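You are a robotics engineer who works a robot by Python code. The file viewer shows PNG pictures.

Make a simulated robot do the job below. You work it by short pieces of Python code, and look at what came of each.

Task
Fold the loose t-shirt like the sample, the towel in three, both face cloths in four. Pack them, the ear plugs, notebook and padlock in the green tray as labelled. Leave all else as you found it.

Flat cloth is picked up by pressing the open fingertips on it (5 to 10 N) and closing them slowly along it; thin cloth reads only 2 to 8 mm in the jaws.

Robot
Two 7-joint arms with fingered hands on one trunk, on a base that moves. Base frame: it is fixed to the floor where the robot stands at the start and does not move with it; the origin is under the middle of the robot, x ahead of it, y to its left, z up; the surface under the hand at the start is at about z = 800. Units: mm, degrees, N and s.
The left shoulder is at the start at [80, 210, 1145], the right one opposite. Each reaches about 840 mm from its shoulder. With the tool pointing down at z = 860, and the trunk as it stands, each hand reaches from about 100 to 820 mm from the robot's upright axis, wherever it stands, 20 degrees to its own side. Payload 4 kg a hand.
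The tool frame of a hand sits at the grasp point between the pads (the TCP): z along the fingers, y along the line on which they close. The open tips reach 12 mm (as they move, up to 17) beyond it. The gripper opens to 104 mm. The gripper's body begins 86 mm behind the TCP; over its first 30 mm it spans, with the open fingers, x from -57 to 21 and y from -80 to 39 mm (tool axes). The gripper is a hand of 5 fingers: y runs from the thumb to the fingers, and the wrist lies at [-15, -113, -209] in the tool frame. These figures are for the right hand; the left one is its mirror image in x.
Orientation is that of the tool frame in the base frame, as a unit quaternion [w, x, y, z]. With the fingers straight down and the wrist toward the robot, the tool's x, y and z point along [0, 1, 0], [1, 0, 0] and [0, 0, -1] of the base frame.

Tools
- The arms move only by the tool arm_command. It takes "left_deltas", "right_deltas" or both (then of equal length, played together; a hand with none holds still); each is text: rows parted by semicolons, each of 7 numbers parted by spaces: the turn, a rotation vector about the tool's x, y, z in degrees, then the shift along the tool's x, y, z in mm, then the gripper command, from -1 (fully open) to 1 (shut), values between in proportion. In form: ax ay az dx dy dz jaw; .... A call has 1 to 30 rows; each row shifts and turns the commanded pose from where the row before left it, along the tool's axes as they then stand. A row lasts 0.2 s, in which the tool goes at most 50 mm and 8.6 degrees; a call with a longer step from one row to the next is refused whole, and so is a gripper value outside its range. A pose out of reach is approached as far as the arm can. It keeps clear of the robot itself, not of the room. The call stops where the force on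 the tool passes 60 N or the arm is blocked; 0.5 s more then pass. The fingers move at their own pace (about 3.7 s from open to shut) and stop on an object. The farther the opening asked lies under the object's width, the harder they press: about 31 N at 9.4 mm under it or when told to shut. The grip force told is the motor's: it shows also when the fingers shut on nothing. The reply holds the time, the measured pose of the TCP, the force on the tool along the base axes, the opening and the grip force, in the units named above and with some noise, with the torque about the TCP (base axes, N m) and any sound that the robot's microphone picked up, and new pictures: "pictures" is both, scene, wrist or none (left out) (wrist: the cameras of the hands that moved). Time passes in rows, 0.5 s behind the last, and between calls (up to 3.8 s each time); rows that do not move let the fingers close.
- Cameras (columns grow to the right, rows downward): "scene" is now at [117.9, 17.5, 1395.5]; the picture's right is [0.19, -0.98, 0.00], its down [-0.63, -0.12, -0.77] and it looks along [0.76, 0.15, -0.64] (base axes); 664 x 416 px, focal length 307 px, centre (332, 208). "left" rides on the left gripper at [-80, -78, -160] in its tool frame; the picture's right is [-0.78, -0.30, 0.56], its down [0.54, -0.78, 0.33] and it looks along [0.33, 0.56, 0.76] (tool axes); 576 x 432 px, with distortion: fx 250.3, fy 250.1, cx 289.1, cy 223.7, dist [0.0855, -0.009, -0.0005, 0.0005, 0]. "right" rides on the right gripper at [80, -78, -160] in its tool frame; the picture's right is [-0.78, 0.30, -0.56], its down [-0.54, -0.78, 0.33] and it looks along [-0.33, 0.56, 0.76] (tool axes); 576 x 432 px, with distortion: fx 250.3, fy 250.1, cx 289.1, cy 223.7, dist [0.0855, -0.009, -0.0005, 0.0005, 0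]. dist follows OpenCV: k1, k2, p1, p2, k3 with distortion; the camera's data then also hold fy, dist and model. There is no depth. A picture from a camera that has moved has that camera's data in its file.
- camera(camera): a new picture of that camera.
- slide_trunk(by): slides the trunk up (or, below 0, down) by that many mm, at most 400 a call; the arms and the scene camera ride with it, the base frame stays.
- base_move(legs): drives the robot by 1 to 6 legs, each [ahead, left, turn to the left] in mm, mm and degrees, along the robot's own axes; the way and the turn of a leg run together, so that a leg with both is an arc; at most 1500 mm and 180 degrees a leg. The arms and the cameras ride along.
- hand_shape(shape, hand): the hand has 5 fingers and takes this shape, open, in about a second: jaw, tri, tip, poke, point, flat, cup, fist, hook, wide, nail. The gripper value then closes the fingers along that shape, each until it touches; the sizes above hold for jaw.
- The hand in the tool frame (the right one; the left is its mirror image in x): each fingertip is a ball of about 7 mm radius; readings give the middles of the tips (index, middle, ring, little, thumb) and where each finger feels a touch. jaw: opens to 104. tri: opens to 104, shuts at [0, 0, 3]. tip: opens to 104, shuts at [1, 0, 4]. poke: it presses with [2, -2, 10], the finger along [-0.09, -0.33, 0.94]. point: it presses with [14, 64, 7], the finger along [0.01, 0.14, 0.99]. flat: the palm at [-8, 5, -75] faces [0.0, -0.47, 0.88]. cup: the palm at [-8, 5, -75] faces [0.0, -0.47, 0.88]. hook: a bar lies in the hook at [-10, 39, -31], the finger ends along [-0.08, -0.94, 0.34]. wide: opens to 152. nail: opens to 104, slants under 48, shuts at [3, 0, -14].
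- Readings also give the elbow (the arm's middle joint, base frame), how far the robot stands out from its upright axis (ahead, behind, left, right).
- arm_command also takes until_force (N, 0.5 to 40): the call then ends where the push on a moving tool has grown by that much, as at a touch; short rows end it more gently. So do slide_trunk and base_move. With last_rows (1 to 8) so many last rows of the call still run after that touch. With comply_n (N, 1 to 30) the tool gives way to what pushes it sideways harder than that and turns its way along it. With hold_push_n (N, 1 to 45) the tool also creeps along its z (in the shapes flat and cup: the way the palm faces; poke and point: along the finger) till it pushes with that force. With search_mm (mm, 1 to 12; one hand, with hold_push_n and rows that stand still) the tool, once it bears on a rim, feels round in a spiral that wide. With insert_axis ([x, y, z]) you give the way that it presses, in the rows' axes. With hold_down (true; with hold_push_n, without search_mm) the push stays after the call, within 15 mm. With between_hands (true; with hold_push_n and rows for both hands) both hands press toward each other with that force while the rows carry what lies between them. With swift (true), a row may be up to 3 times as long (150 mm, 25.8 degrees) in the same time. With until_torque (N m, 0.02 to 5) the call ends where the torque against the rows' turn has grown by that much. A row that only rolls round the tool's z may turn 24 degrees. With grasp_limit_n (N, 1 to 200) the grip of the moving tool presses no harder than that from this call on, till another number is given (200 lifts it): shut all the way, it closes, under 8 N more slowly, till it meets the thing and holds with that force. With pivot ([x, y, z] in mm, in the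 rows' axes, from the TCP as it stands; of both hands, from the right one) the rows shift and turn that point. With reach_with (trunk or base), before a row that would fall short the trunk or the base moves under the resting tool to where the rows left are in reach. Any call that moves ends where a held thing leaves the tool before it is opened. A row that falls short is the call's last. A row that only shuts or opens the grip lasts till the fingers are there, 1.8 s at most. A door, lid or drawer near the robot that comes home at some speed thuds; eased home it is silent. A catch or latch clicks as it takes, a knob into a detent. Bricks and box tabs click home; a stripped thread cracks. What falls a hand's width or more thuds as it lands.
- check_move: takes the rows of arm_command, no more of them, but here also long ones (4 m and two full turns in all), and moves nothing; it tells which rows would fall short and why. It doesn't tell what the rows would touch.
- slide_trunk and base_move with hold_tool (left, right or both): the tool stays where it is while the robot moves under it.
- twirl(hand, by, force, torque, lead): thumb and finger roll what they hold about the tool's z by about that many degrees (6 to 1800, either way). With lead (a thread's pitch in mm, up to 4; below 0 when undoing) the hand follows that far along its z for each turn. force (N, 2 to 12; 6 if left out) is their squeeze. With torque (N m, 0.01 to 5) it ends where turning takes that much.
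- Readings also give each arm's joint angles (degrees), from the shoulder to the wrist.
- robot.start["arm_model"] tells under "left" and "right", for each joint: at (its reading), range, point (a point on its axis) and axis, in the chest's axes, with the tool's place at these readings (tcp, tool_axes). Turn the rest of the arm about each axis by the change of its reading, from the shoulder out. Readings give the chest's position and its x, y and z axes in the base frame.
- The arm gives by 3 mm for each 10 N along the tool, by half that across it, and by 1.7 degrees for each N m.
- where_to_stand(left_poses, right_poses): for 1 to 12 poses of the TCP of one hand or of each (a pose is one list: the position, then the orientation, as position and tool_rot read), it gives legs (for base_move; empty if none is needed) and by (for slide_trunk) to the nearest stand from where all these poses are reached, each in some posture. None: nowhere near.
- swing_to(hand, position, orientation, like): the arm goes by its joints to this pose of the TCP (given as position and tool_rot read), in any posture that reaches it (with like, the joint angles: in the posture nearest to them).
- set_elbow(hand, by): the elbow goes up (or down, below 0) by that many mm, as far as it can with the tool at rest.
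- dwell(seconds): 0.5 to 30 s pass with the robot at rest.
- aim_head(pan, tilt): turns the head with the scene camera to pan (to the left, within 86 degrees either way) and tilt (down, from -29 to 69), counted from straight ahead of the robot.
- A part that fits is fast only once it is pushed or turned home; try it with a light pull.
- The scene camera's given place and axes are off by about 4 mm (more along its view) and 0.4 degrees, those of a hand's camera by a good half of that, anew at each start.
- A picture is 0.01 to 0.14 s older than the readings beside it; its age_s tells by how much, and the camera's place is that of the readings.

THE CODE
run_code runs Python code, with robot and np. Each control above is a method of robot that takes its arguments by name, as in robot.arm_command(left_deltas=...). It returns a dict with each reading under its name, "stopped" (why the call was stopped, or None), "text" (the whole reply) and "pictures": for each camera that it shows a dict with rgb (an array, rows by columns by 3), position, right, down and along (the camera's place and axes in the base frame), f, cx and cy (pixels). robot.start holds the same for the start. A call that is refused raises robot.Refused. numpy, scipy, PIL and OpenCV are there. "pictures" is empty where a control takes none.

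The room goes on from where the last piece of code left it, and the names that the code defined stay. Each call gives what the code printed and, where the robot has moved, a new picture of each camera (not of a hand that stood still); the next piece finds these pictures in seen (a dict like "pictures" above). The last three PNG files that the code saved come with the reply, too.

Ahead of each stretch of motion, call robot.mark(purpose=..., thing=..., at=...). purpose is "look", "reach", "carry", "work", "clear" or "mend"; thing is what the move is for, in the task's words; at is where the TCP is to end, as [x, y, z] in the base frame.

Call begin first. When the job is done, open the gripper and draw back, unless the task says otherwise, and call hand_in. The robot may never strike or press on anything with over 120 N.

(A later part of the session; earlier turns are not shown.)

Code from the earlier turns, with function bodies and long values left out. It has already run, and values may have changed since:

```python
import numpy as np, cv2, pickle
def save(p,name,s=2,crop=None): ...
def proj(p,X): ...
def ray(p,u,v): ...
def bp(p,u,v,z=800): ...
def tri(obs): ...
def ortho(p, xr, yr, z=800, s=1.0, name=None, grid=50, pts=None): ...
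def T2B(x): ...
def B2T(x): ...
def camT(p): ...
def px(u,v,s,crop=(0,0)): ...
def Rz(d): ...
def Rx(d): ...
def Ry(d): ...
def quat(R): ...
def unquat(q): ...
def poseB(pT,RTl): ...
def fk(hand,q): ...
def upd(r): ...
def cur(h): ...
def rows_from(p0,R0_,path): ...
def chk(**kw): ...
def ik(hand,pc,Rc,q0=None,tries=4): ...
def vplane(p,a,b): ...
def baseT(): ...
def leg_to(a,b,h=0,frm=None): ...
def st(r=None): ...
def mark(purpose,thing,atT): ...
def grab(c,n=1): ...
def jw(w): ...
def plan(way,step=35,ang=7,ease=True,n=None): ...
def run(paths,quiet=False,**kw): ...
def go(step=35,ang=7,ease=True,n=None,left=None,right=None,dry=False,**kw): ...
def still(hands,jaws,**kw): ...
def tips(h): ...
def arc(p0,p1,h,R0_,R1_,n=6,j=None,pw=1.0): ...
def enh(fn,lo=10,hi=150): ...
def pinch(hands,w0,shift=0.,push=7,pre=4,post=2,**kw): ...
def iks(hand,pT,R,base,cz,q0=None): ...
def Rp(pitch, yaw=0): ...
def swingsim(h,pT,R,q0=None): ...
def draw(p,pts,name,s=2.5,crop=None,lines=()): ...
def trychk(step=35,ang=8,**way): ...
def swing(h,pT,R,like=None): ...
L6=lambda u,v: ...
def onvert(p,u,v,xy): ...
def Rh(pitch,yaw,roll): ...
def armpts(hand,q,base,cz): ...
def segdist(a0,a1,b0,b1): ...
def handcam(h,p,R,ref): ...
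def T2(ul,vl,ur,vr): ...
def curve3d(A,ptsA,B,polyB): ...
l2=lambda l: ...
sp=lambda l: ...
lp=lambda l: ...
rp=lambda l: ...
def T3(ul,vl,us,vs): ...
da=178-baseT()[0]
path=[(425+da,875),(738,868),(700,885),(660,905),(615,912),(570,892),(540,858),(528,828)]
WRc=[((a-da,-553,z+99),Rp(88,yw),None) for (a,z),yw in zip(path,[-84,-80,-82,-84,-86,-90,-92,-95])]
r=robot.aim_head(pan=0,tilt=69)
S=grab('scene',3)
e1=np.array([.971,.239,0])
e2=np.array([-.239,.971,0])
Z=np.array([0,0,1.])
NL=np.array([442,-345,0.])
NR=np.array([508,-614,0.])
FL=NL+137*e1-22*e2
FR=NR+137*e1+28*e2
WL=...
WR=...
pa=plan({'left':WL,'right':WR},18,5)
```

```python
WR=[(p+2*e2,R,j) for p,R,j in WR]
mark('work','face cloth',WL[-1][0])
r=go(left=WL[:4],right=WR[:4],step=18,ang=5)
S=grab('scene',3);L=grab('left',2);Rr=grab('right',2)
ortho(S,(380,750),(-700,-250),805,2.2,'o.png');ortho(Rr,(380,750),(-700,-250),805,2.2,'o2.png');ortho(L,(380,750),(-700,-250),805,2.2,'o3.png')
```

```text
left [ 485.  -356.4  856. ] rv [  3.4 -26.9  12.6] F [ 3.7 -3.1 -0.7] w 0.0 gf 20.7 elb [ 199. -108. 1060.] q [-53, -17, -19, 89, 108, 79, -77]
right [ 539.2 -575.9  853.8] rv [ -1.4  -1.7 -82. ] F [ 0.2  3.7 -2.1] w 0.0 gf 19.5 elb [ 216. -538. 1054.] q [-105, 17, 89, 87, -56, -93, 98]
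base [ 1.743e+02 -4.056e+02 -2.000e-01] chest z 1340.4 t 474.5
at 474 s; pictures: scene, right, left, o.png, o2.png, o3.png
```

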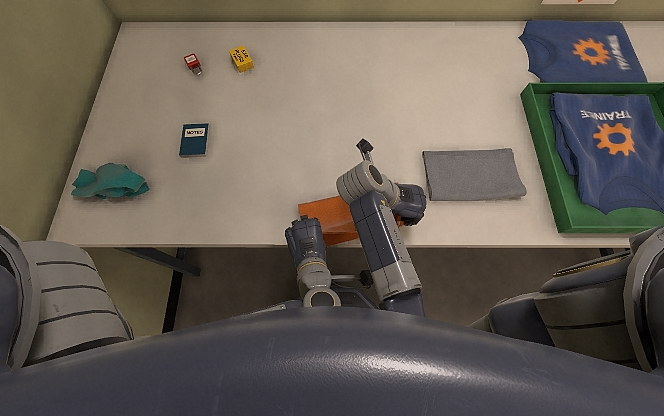

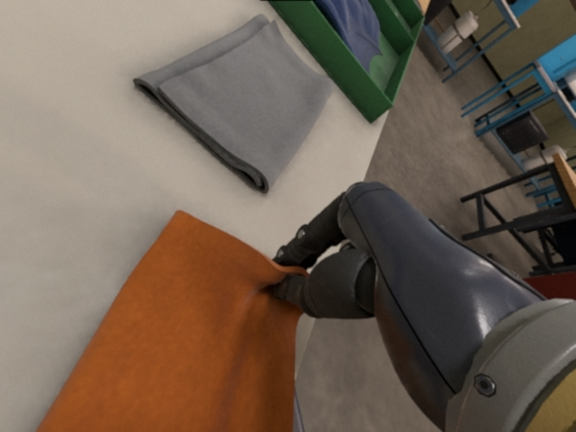

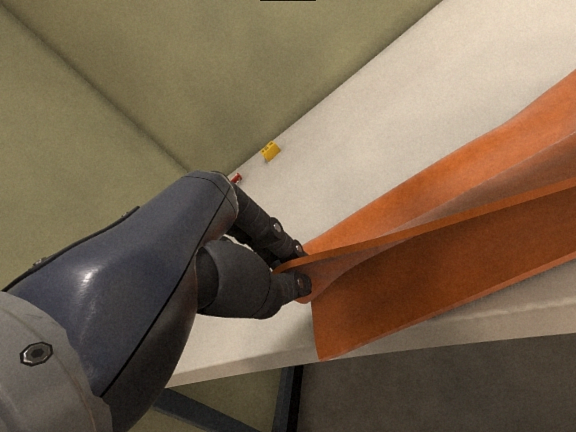

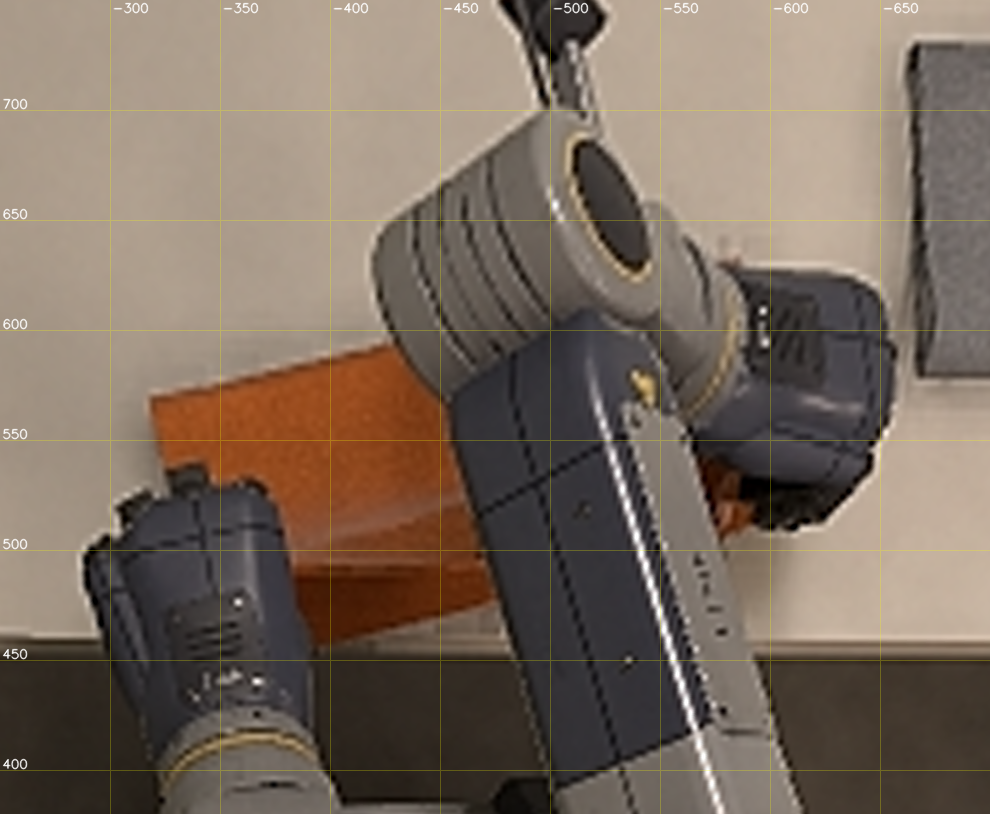

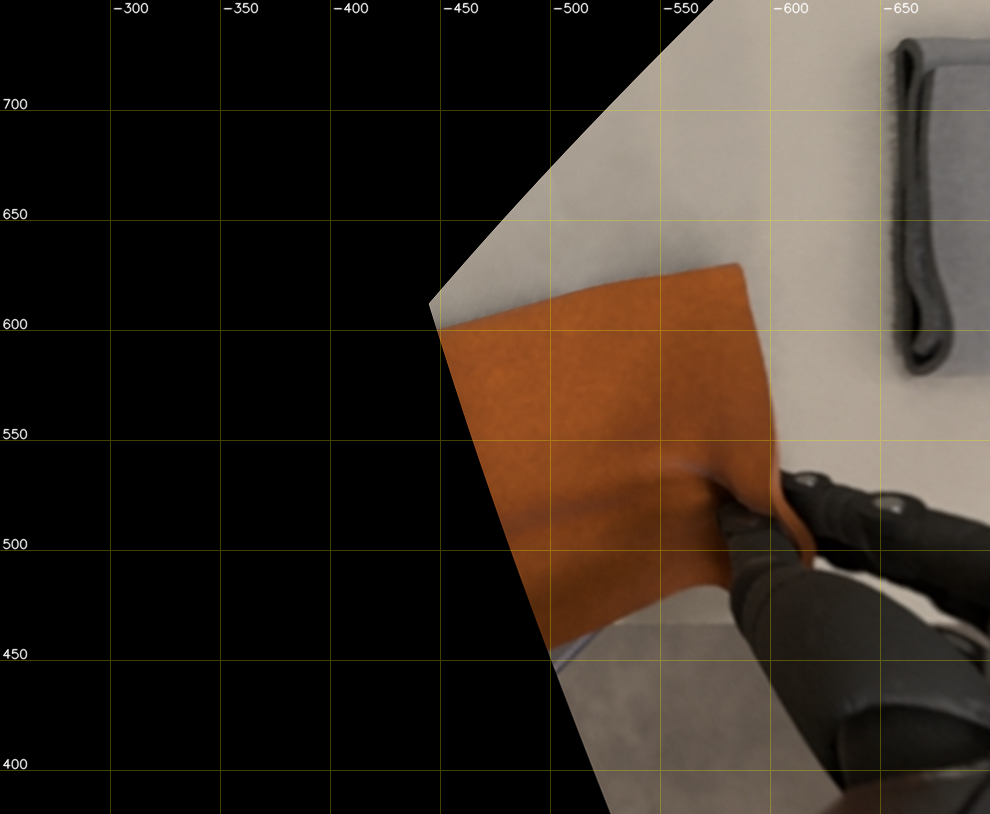

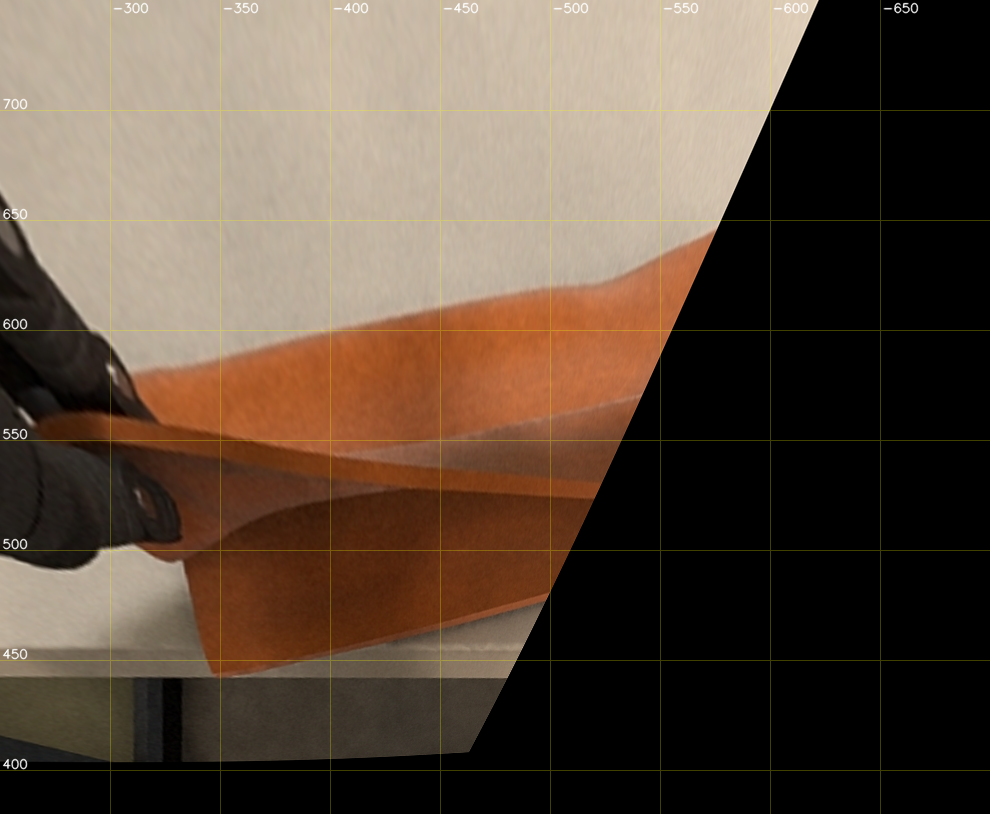

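```python
pl=WL[-1][0]-3*Z;pr=WR[-1][0]-3*Z
r=go(left=[(pl,Rp(58,13),None)],right=[(pr,Rp(88,-82),None)],step=12,ang=5,quiet=True)
mark('clear','face cloth',pl-60*e1+55*Z)
r=still(['left','right'],[jw(10),jw(20),jw(26),jw(26)])
r=go(left=[(pl-27*e1+4*e2+19*Z,Rp(58,13),jw(32)),(pl-55*e1+20*e2+70*Z,Rp(60,8),jw(44))],right=[(pr-12*e2+27*Z,Rp(88,-80),jw(30)),(pr+40*e1-40*e2+120*Z,Rp(82,-45),jw(44))],step=16,ang=6)
S=grab('scene',3);L=grab('left',2);Rr=grab('right',2)
ortho(S,(380,750),(-700,-250),808,2.2,'o.png');ortho(Rr,(380,750),(-700,-250),808,2.2,'o2.png')
```

```text
left [ 472.2 -359.9  830.3] rv [  3.6 -31.8  12.8] F [ 3.  -0.7  0.5] w 26.3 gf 0.0 elb [ 210. -117. 1055.] q [-54, -15, -23, 79, 104, 83, -66]
right [ 525.6 -577.8  824.9] rv [ -1.4  -1.9 -81.8] F [ 0.3  2.6 -1.8] w 25.2 gf 0.1 elb [ 197. -464. 1089.] q [-105, 32, 108, 84, -72, -75, 95]
base [ 1.743e+02 -4.056e+02 -2.000e-01] chest z 1340.0 t 478.1
left [ 414.7 -353.1  899.7] rv [  2.  -30.    7.9] F [ 2.4 -1.5 -2.7] w 43.8 gf 0.1 elb [ 193.  -71. 1075.] q [-59, -25, -28, 99, 102, 90, -76]
right [ 575.  -608.1  944.9] rv [ -3.4  -7.3 -45.1] F [ 1.1  2.8 -0.2] w 43.4 gf 0.0 elb [ 208. -369. 1179.] q [-98, 56, 120, 111, -67, -38, 29]
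base [ 1.743e+02 -4.056e+02 -2.000e-01] chest z 1339.3 t 480.5
at 480 s; pictures: scene, right, left, o.png, o2.png
```

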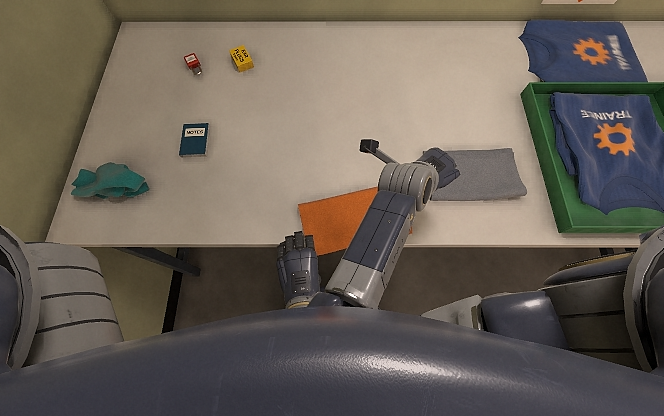

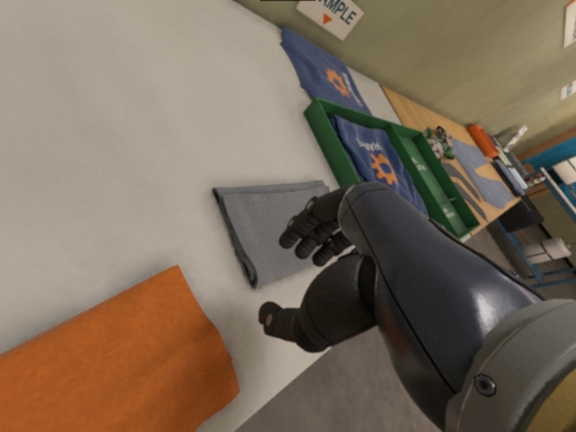

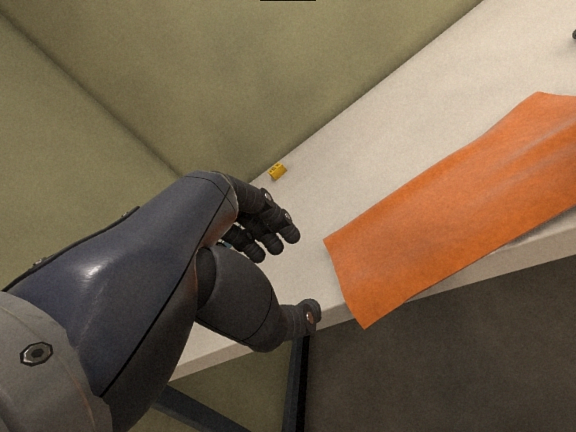

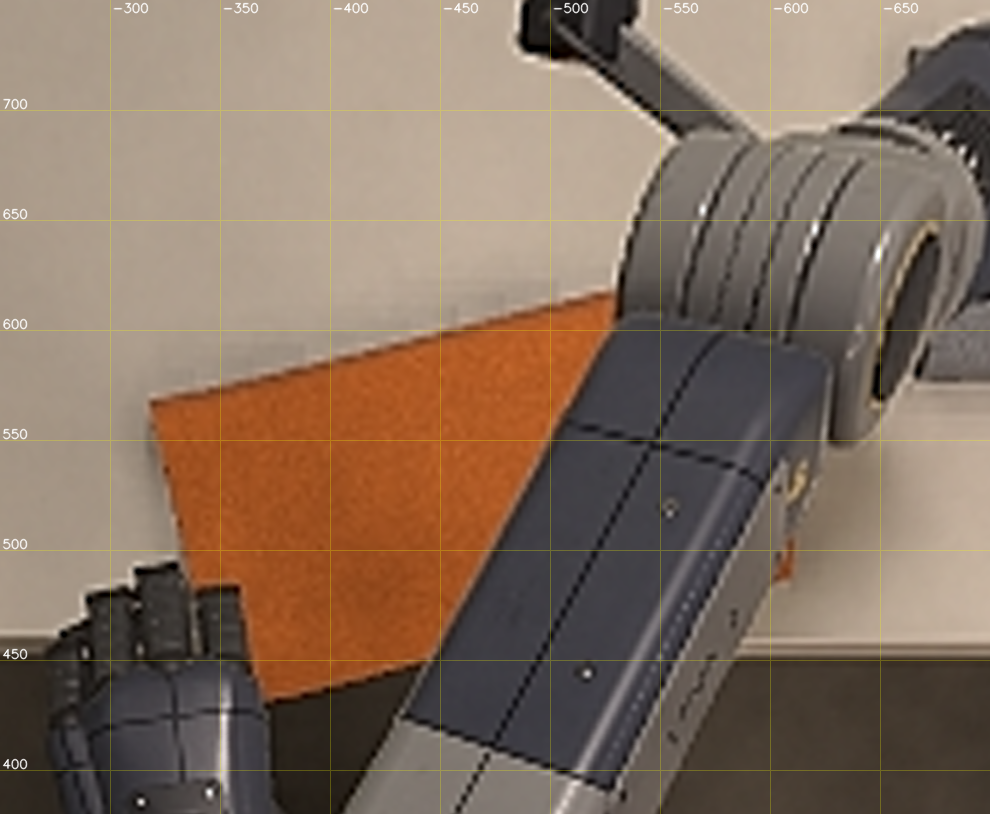

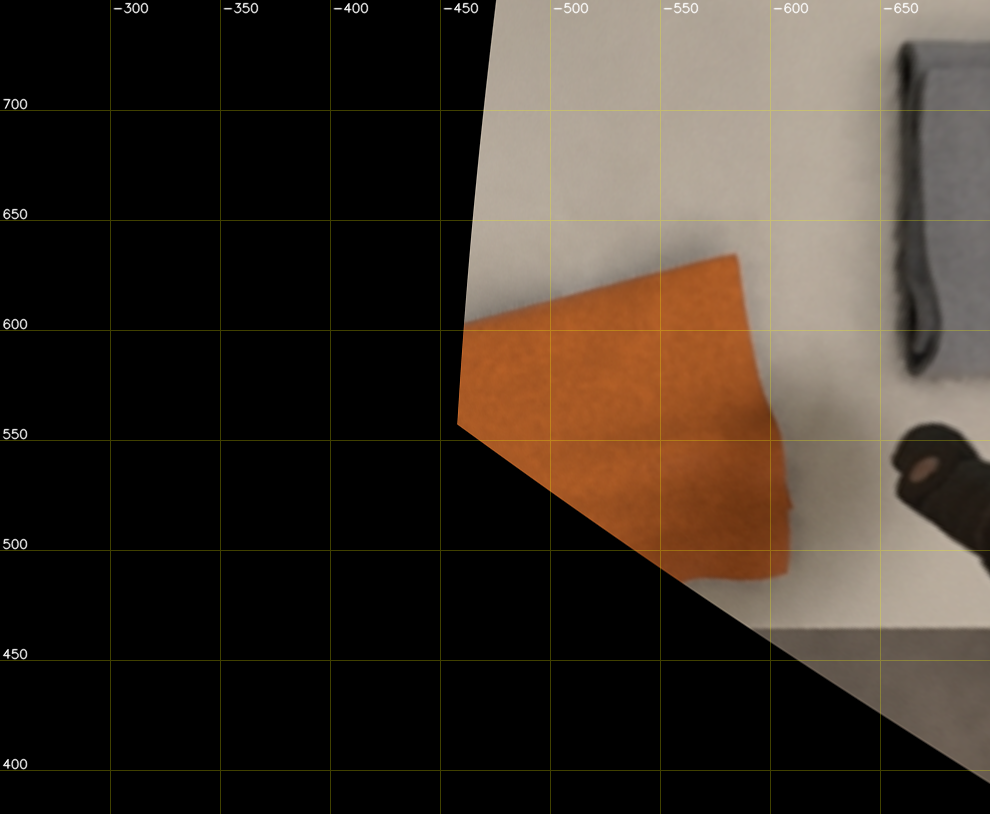

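```python
mark('mend','face cloth',(555,-530,880))
r=robot.base_move(legs=[leg_to(25,-465,0)]);upd(r)
r=robot.slide_trunk(by=-35);st(r)
q=swingsim('right',(553,-530,900),Rp(88,60),[10,20,-20,80,20,-70,-60])
S=grab('scene',4);ortho(S,(380,750),(-700,-250),808,2.2,'o.png')
```

```text
left [ 264.7 -412.8  865.5] rv [  2.1 -29.9   8.1] F [ 2.2 -1.3 -1. ] w 44.0 gf 0.2 elb [  42. -131. 1040.] q [-59, -25, -28, 99, 102, 90, -76]
right [ 425.8 -666.5  910.1] rv [ -3.4  -7.3 -44.9] F [ 1.1  3.4 -0.6] w 43.4 gf 0.0 elb [  57. -428. 1144.] q [-98, 56, 120, 111, -67, -38, 29]
base [  29.  -466.6    0. ] chest z 1304.2 t 483.4
[ 19.  29. -36.  76.  44. -72. -46.] 0.0
[ 423. -667.  911.] wrist [ 313. -577. 1103.] elbow [  55. -428. 1144.]
[ 530. -641.  975.] wrist [ 376. -585. 1148.] elbow [ 116. -437. 1124.]
[ 612. -623. 1052.] wrist [ 423. -597. 1195.] elbow [ 170. -461. 1106.]
[ 664. -603. 1116.] wrist [ 455. -608. 1232.] elbow [ 215. -498. 1088.]
[ 688. -576. 1145.] wrist [ 478. -613. 1251.] elbow [ 246. -545. 1073.]
[ 691. -549. 1128.] wrist [ 496. -615. 1248.] elbow [ 262. -597. 1060.]
[ 672. -531. 1070.] wrist [ 509. -619. 1219.] elbow [ 263. -648. 1049.]
[ 627. -526.  986.] wrist [ 514. -628. 1170.] elbow [ 250. -693. 1041.]
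[ 553. -530.  900.] wrist [ 506. -642. 1105.] elbow [ 227. -731. 1034.]
at 483 s; pictures: scene, right, left, o.png
```

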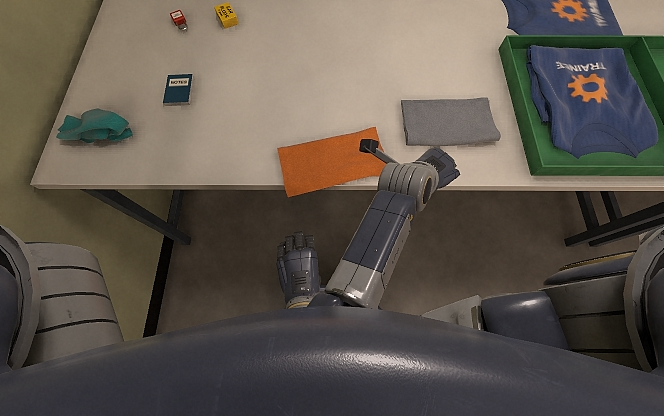

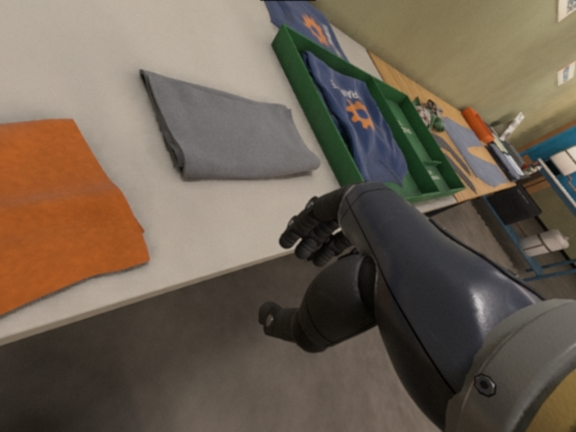

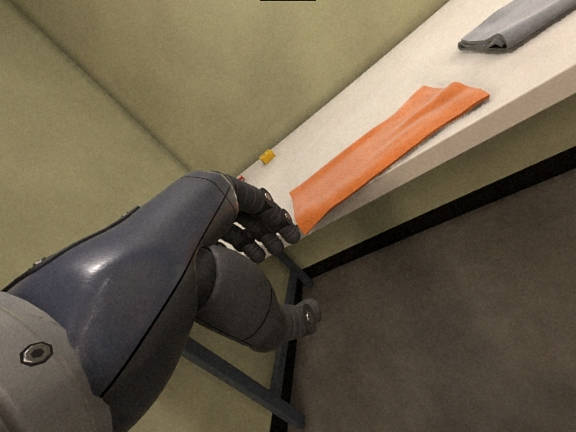

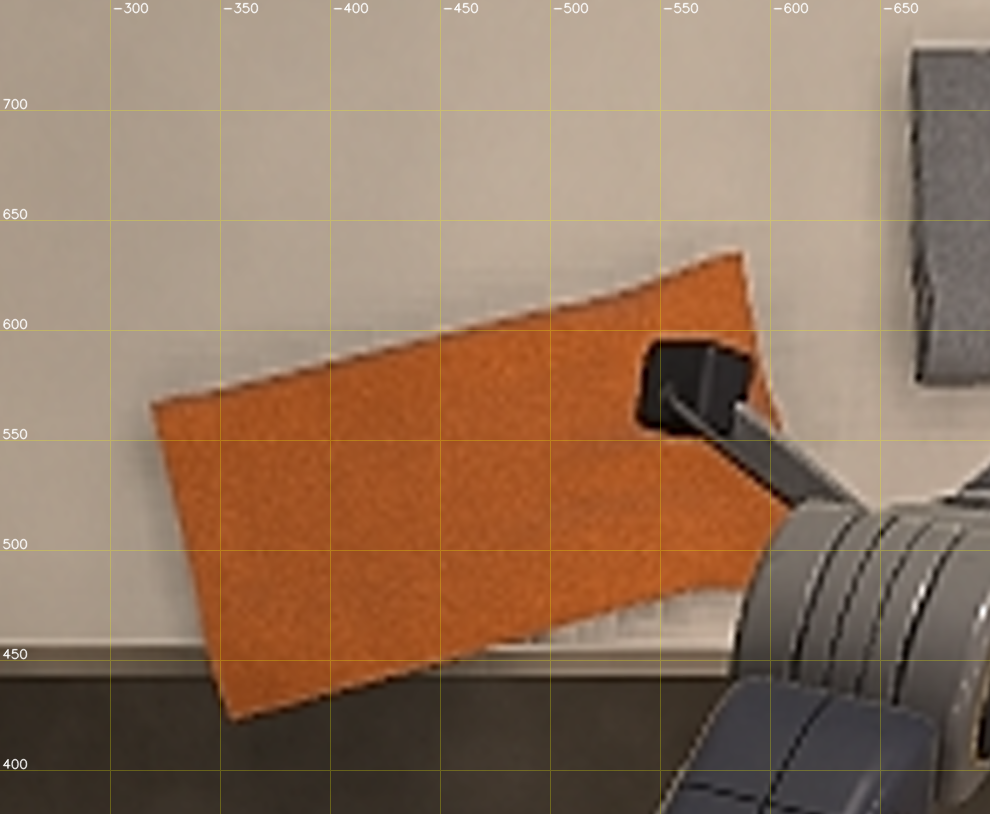

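```python
WR=[((500,-600,915),Rp(86,10),jw(75)),((544,-497,848),Rp(90,80),jw(100))]
mark('mend','face cloth',(506,-510,822))
r=go(right=WR,step=30,ang=8)
if r:
    r=go(right=[((544,-497,815),Rp(90,80),None)],step=6,until_force=5,ease=False)
```

```text
left [ 264.8 -412.7  864.9] rv [  2.1 -29.9   8.1] F [ 2.  -1.3 -1.2] w 44.0 gf 0.1 elb [  42. -131. 1040.] q [-59, -25, -28, 99, 102, 90, -76]
right [ 544.4 -496.5  847.5] rv [ 0.1 -0.1 80.2] F [ 0.5  2.7 -0.8] w 95.1 gf 0.0 elb [ 243. -556. 1064.] q [-37, 39, 55, 60, 6, -86, -92]
base [  29.  -466.6    0. ] chest z 1304.3 t 487.2
left [ 264.5 -412.7  864.9] rv [  2.1 -29.9   8.1] F [ 1.9 -1.3 -1.1] w 44.0 gf 0.0 elb [  43. -131. 1039.] q [-59, -25, -28, 99, 102, 90, -76]
right [ 544.4 -497.2  816.9] rv [ 0.1 -0.4 80. ] F [-1.3  1.8  3.6] w 95.1 gf 0.0 elb [ 244. -560. 1062.] q [-36, 38, 57, 55, 6, -81, -95]
base [  29.  -466.6    0. ] chest z 1303.9 t 489.0
at 489 s; pictures: scene, right
```

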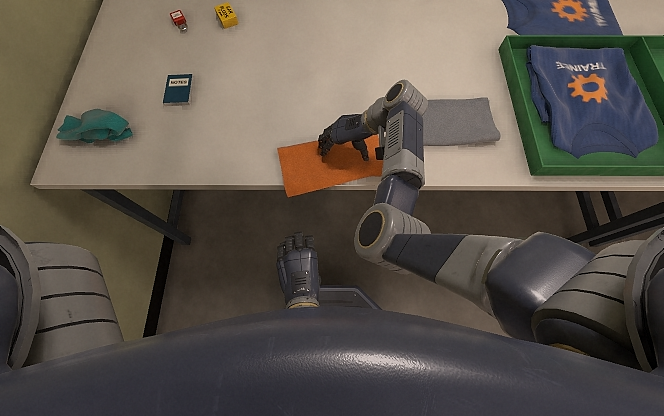

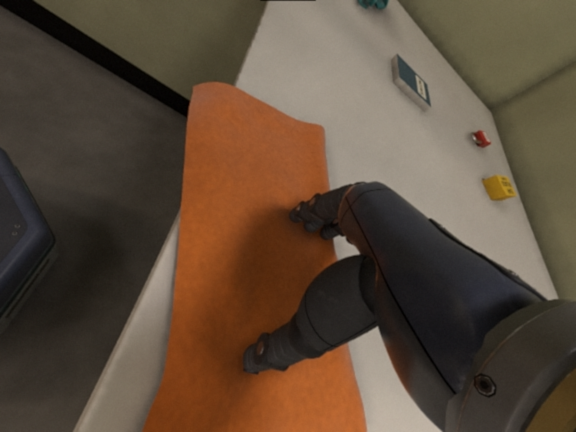

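```python
p,R=cur('right')
r=go(right=[((506,-511,p[2]),Rp(90,66.5),None)],step=8,ang=3,hold_push_n=5)
S=grab('scene',3);Rr=grab('right',2);L=grab('left',2)
ortho(S,(380,750),(-700,-250),808,2.2,'o.png');save(L,'l.png',3,(260,40,576,300))
```

```text
left [ 264.9 -412.6  864.8] rv [  2.1 -29.9   8.1] F [ 1.9 -1.4 -1.2] w 44.0 gf 0.1 elb [  43. -131. 1039.] q [-59, -25, -28, 99, 102, 90, -76]
right [ 507.7 -509.7  816.5] rv [-0.1 -0.1 66.3] F [1.7 4.1 5. ] w 93.0 gf 0.1 elb [ 179. -567. 1033.] q [-50, 27, 64, 72, 12, -77, -81]
base [  29.  -466.5    0. ] chest z 1303.9 t 490.9
at 492 s; pictures: scene, right, o.png, l.png
```

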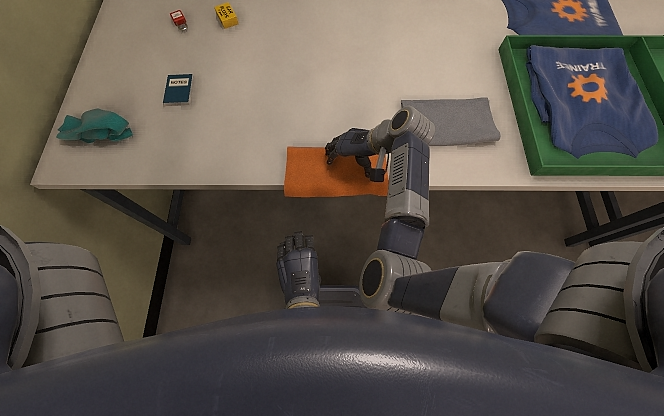

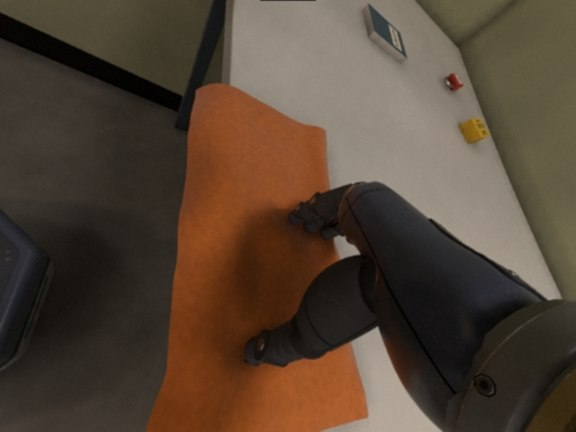

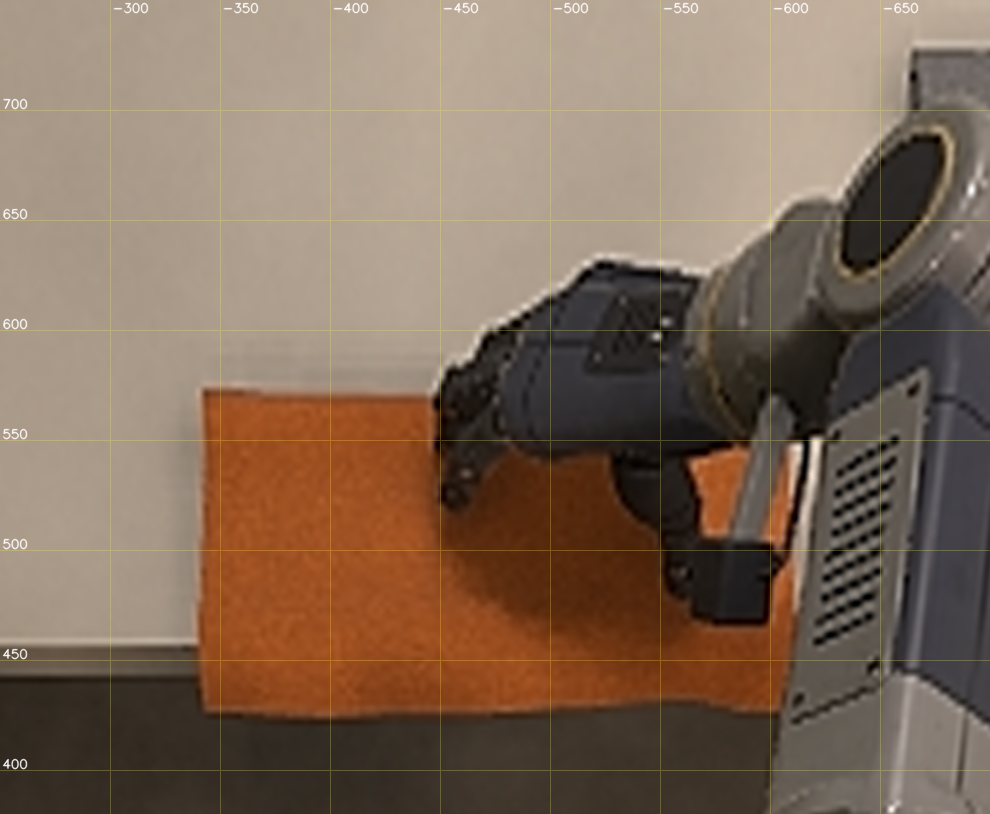

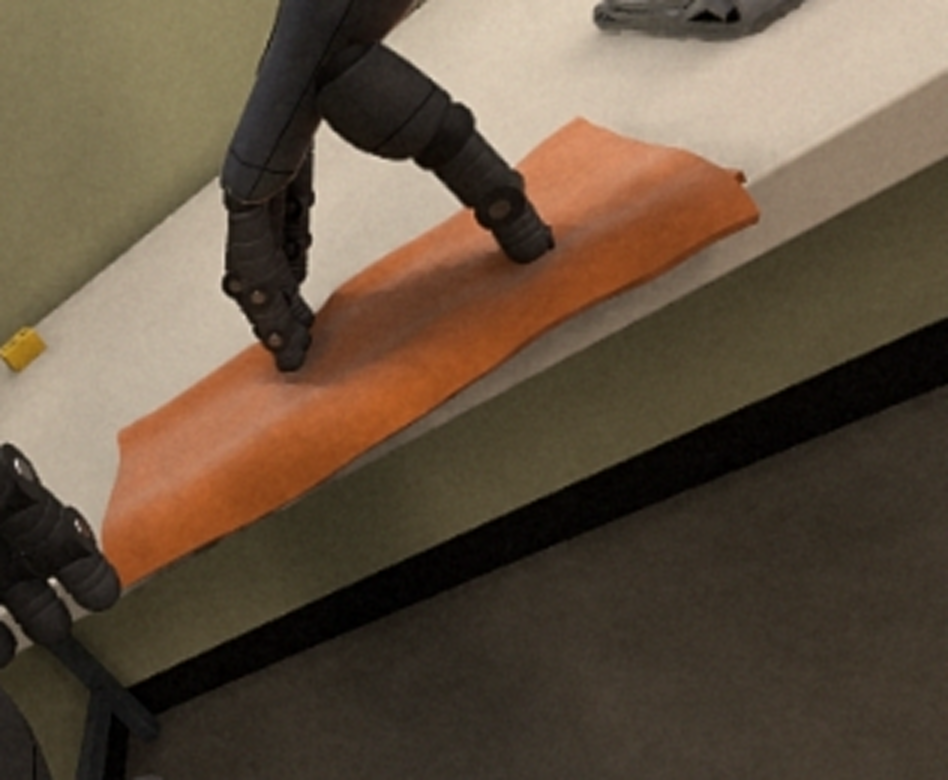

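```python
RL,RRt=Rp(31,0),Rp(31,7)
WL=[((275,-405,862),Rp(56,7),None),((330,-380,838),Rp(42,3),jw(46)),((385,-365,802),RL,jw(46))]
WR=[((503,-515,850),Rp(88,62),jw(90)),((420,-570,868),Rp(58,28),jw(60)),((385,-588,802),RRt,jw(46))]
mark('mend','face cloth',(385,-588,802))
r=go(left=WL,right=WR,step=28,ang=7)
L=grab('left',3);Rr=grab('right',3);S=grab('scene',3)
ls=[((458,-300,800),(458,-700,800),(255,0,0)),((458,-300,775),(458,-700,775),(0,0,255))]
draw(L,[(428,-342,795)],'l.png',4,(260,80,576,330),ls);draw(Rr,[(428,-611,795)],'r.png',4,(0,90,330,330),ls);ortho(S,(380,750),(-700,-250),808,2.2,'o.png')
```

```text
left [ 385.4 -365.   802.6] rv [  0.1 -59.1  -0.1] F [ 2.5 -1.2 -0.3] w 46.3 gf 0.0 elb [  67. -154. 1025.] q [-68, -18, 0, 59, 69, 80, -38]
right [ 383.  -589.8  799.4] rv [  3.3 -58.5   6.4] F [ 2.6  2.9 -4.4] w 46.3 gf 0.1 elb [  -0. -764. 1038.] q [-38, -24, -2, 61, 37, 65, -23]
base [  29.  -466.6    0. ] chest z 1304.3 t 495.9
at 496 s; pictures: scene, right, left, l.png, r.png, o.png
```

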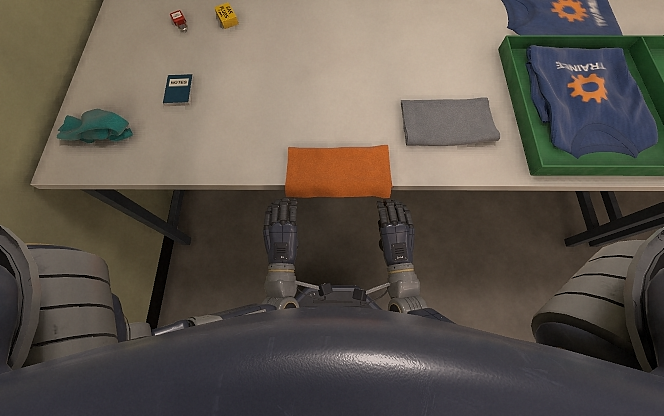

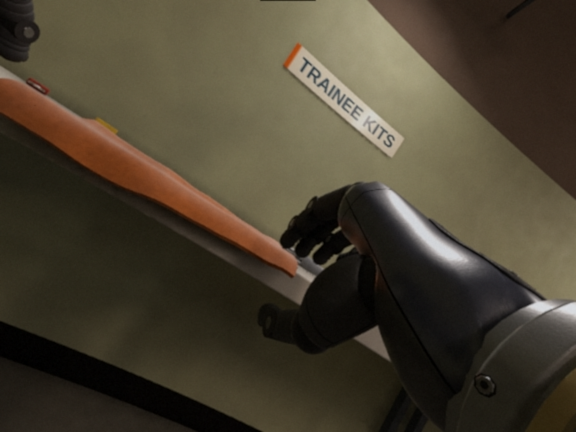

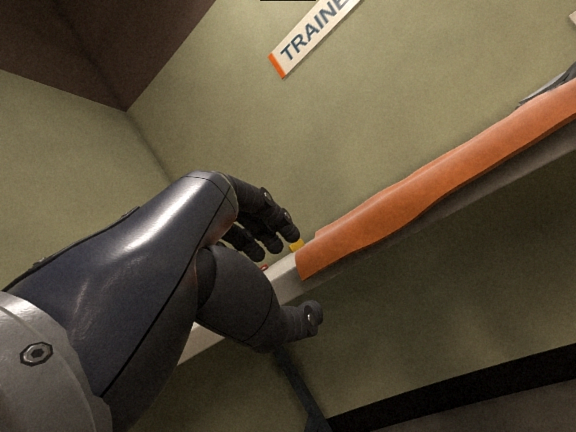

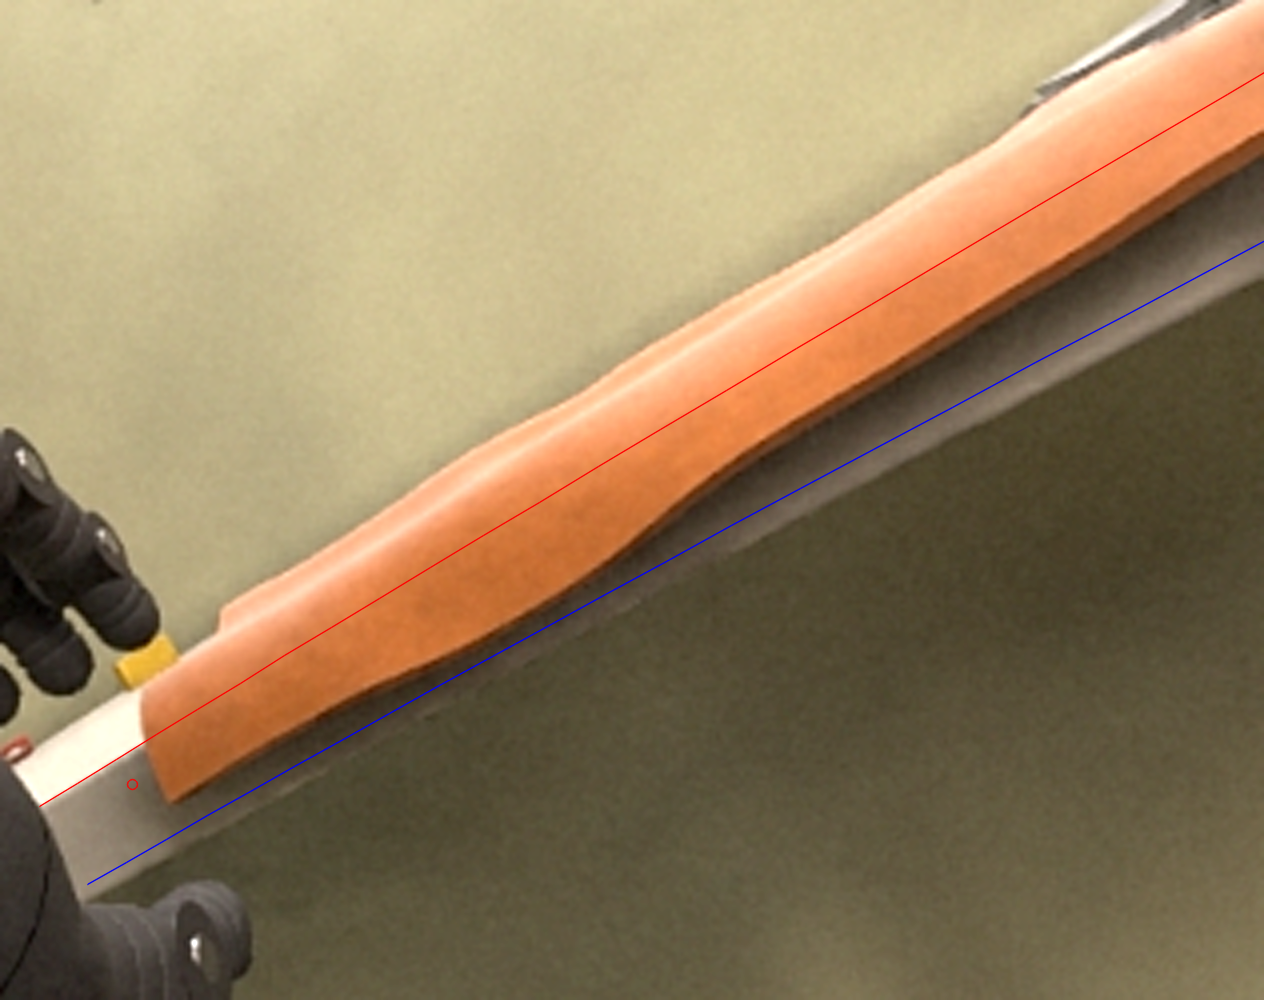

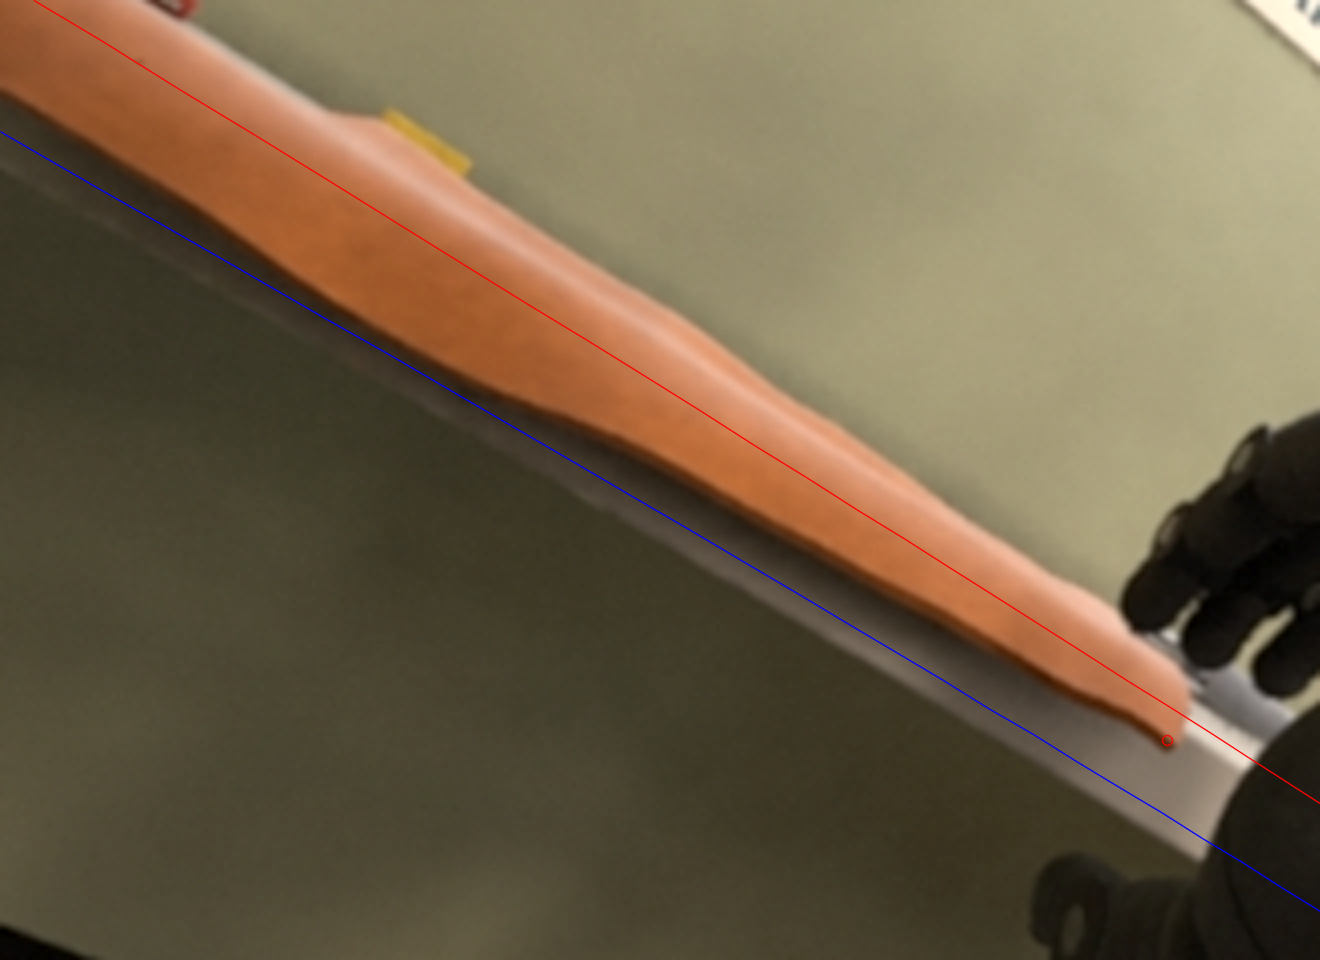

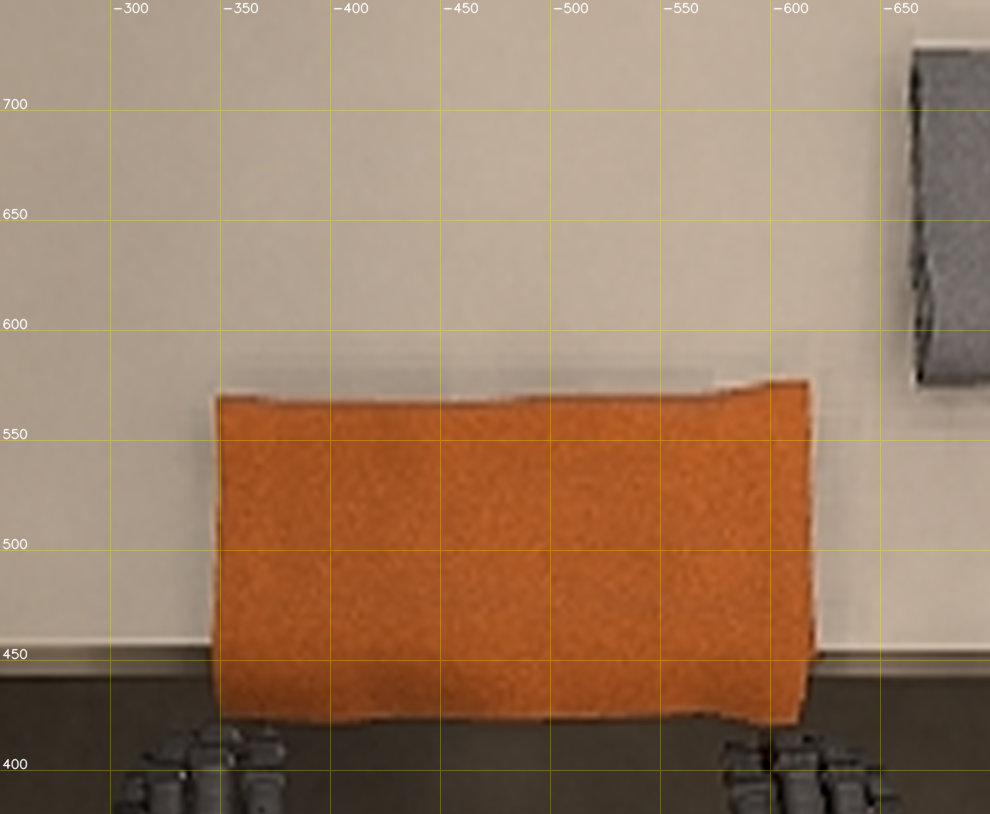

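```python
r=go(left=[((451,-370,800),RL,jw(52))],right=[((453,-591,802),RRt,jw(52))],step=18,quiet=True)
r=go(left=[((450,-370,838),RL,jw(46)),((459,-370,846),RL,jw(42))],right=[((452,-591,838),RRt,jw(46)),((459,-591,846),RRt,jw(42))],step=9)
L=grab('left',2);Rr=grab('right',2)
save(L,'l.png',4,(200,180,440,380));save(Rr,'r.png',4,(136,180,376,380));enh('l.png',5,170);enh('r.png',5,150)
```

```text
left [ 458.7 -370.1  845.9] rv [ -0.3 -59.    0.3] F [ 2.1 -1.5 -2.2] w 42.6 gf 0.1 elb [  63. -160. 1023.] q [-68, -17, 14, 69, 64, 64, -43]
right [ 458.9 -591.4  846.4] rv [  3.8 -58.9   6.2] F [ 3.   3.9 -1.9] w 41.9 gf 0.0 elb [  11. -757. 1031.] q [-40, -21, 9, 72, 34, 50, -23]
base [  29.  -466.6    0. ] chest z 1303.8 t 499.4
at 499 s; pictures: scene, right, left, l.png, r.png
```

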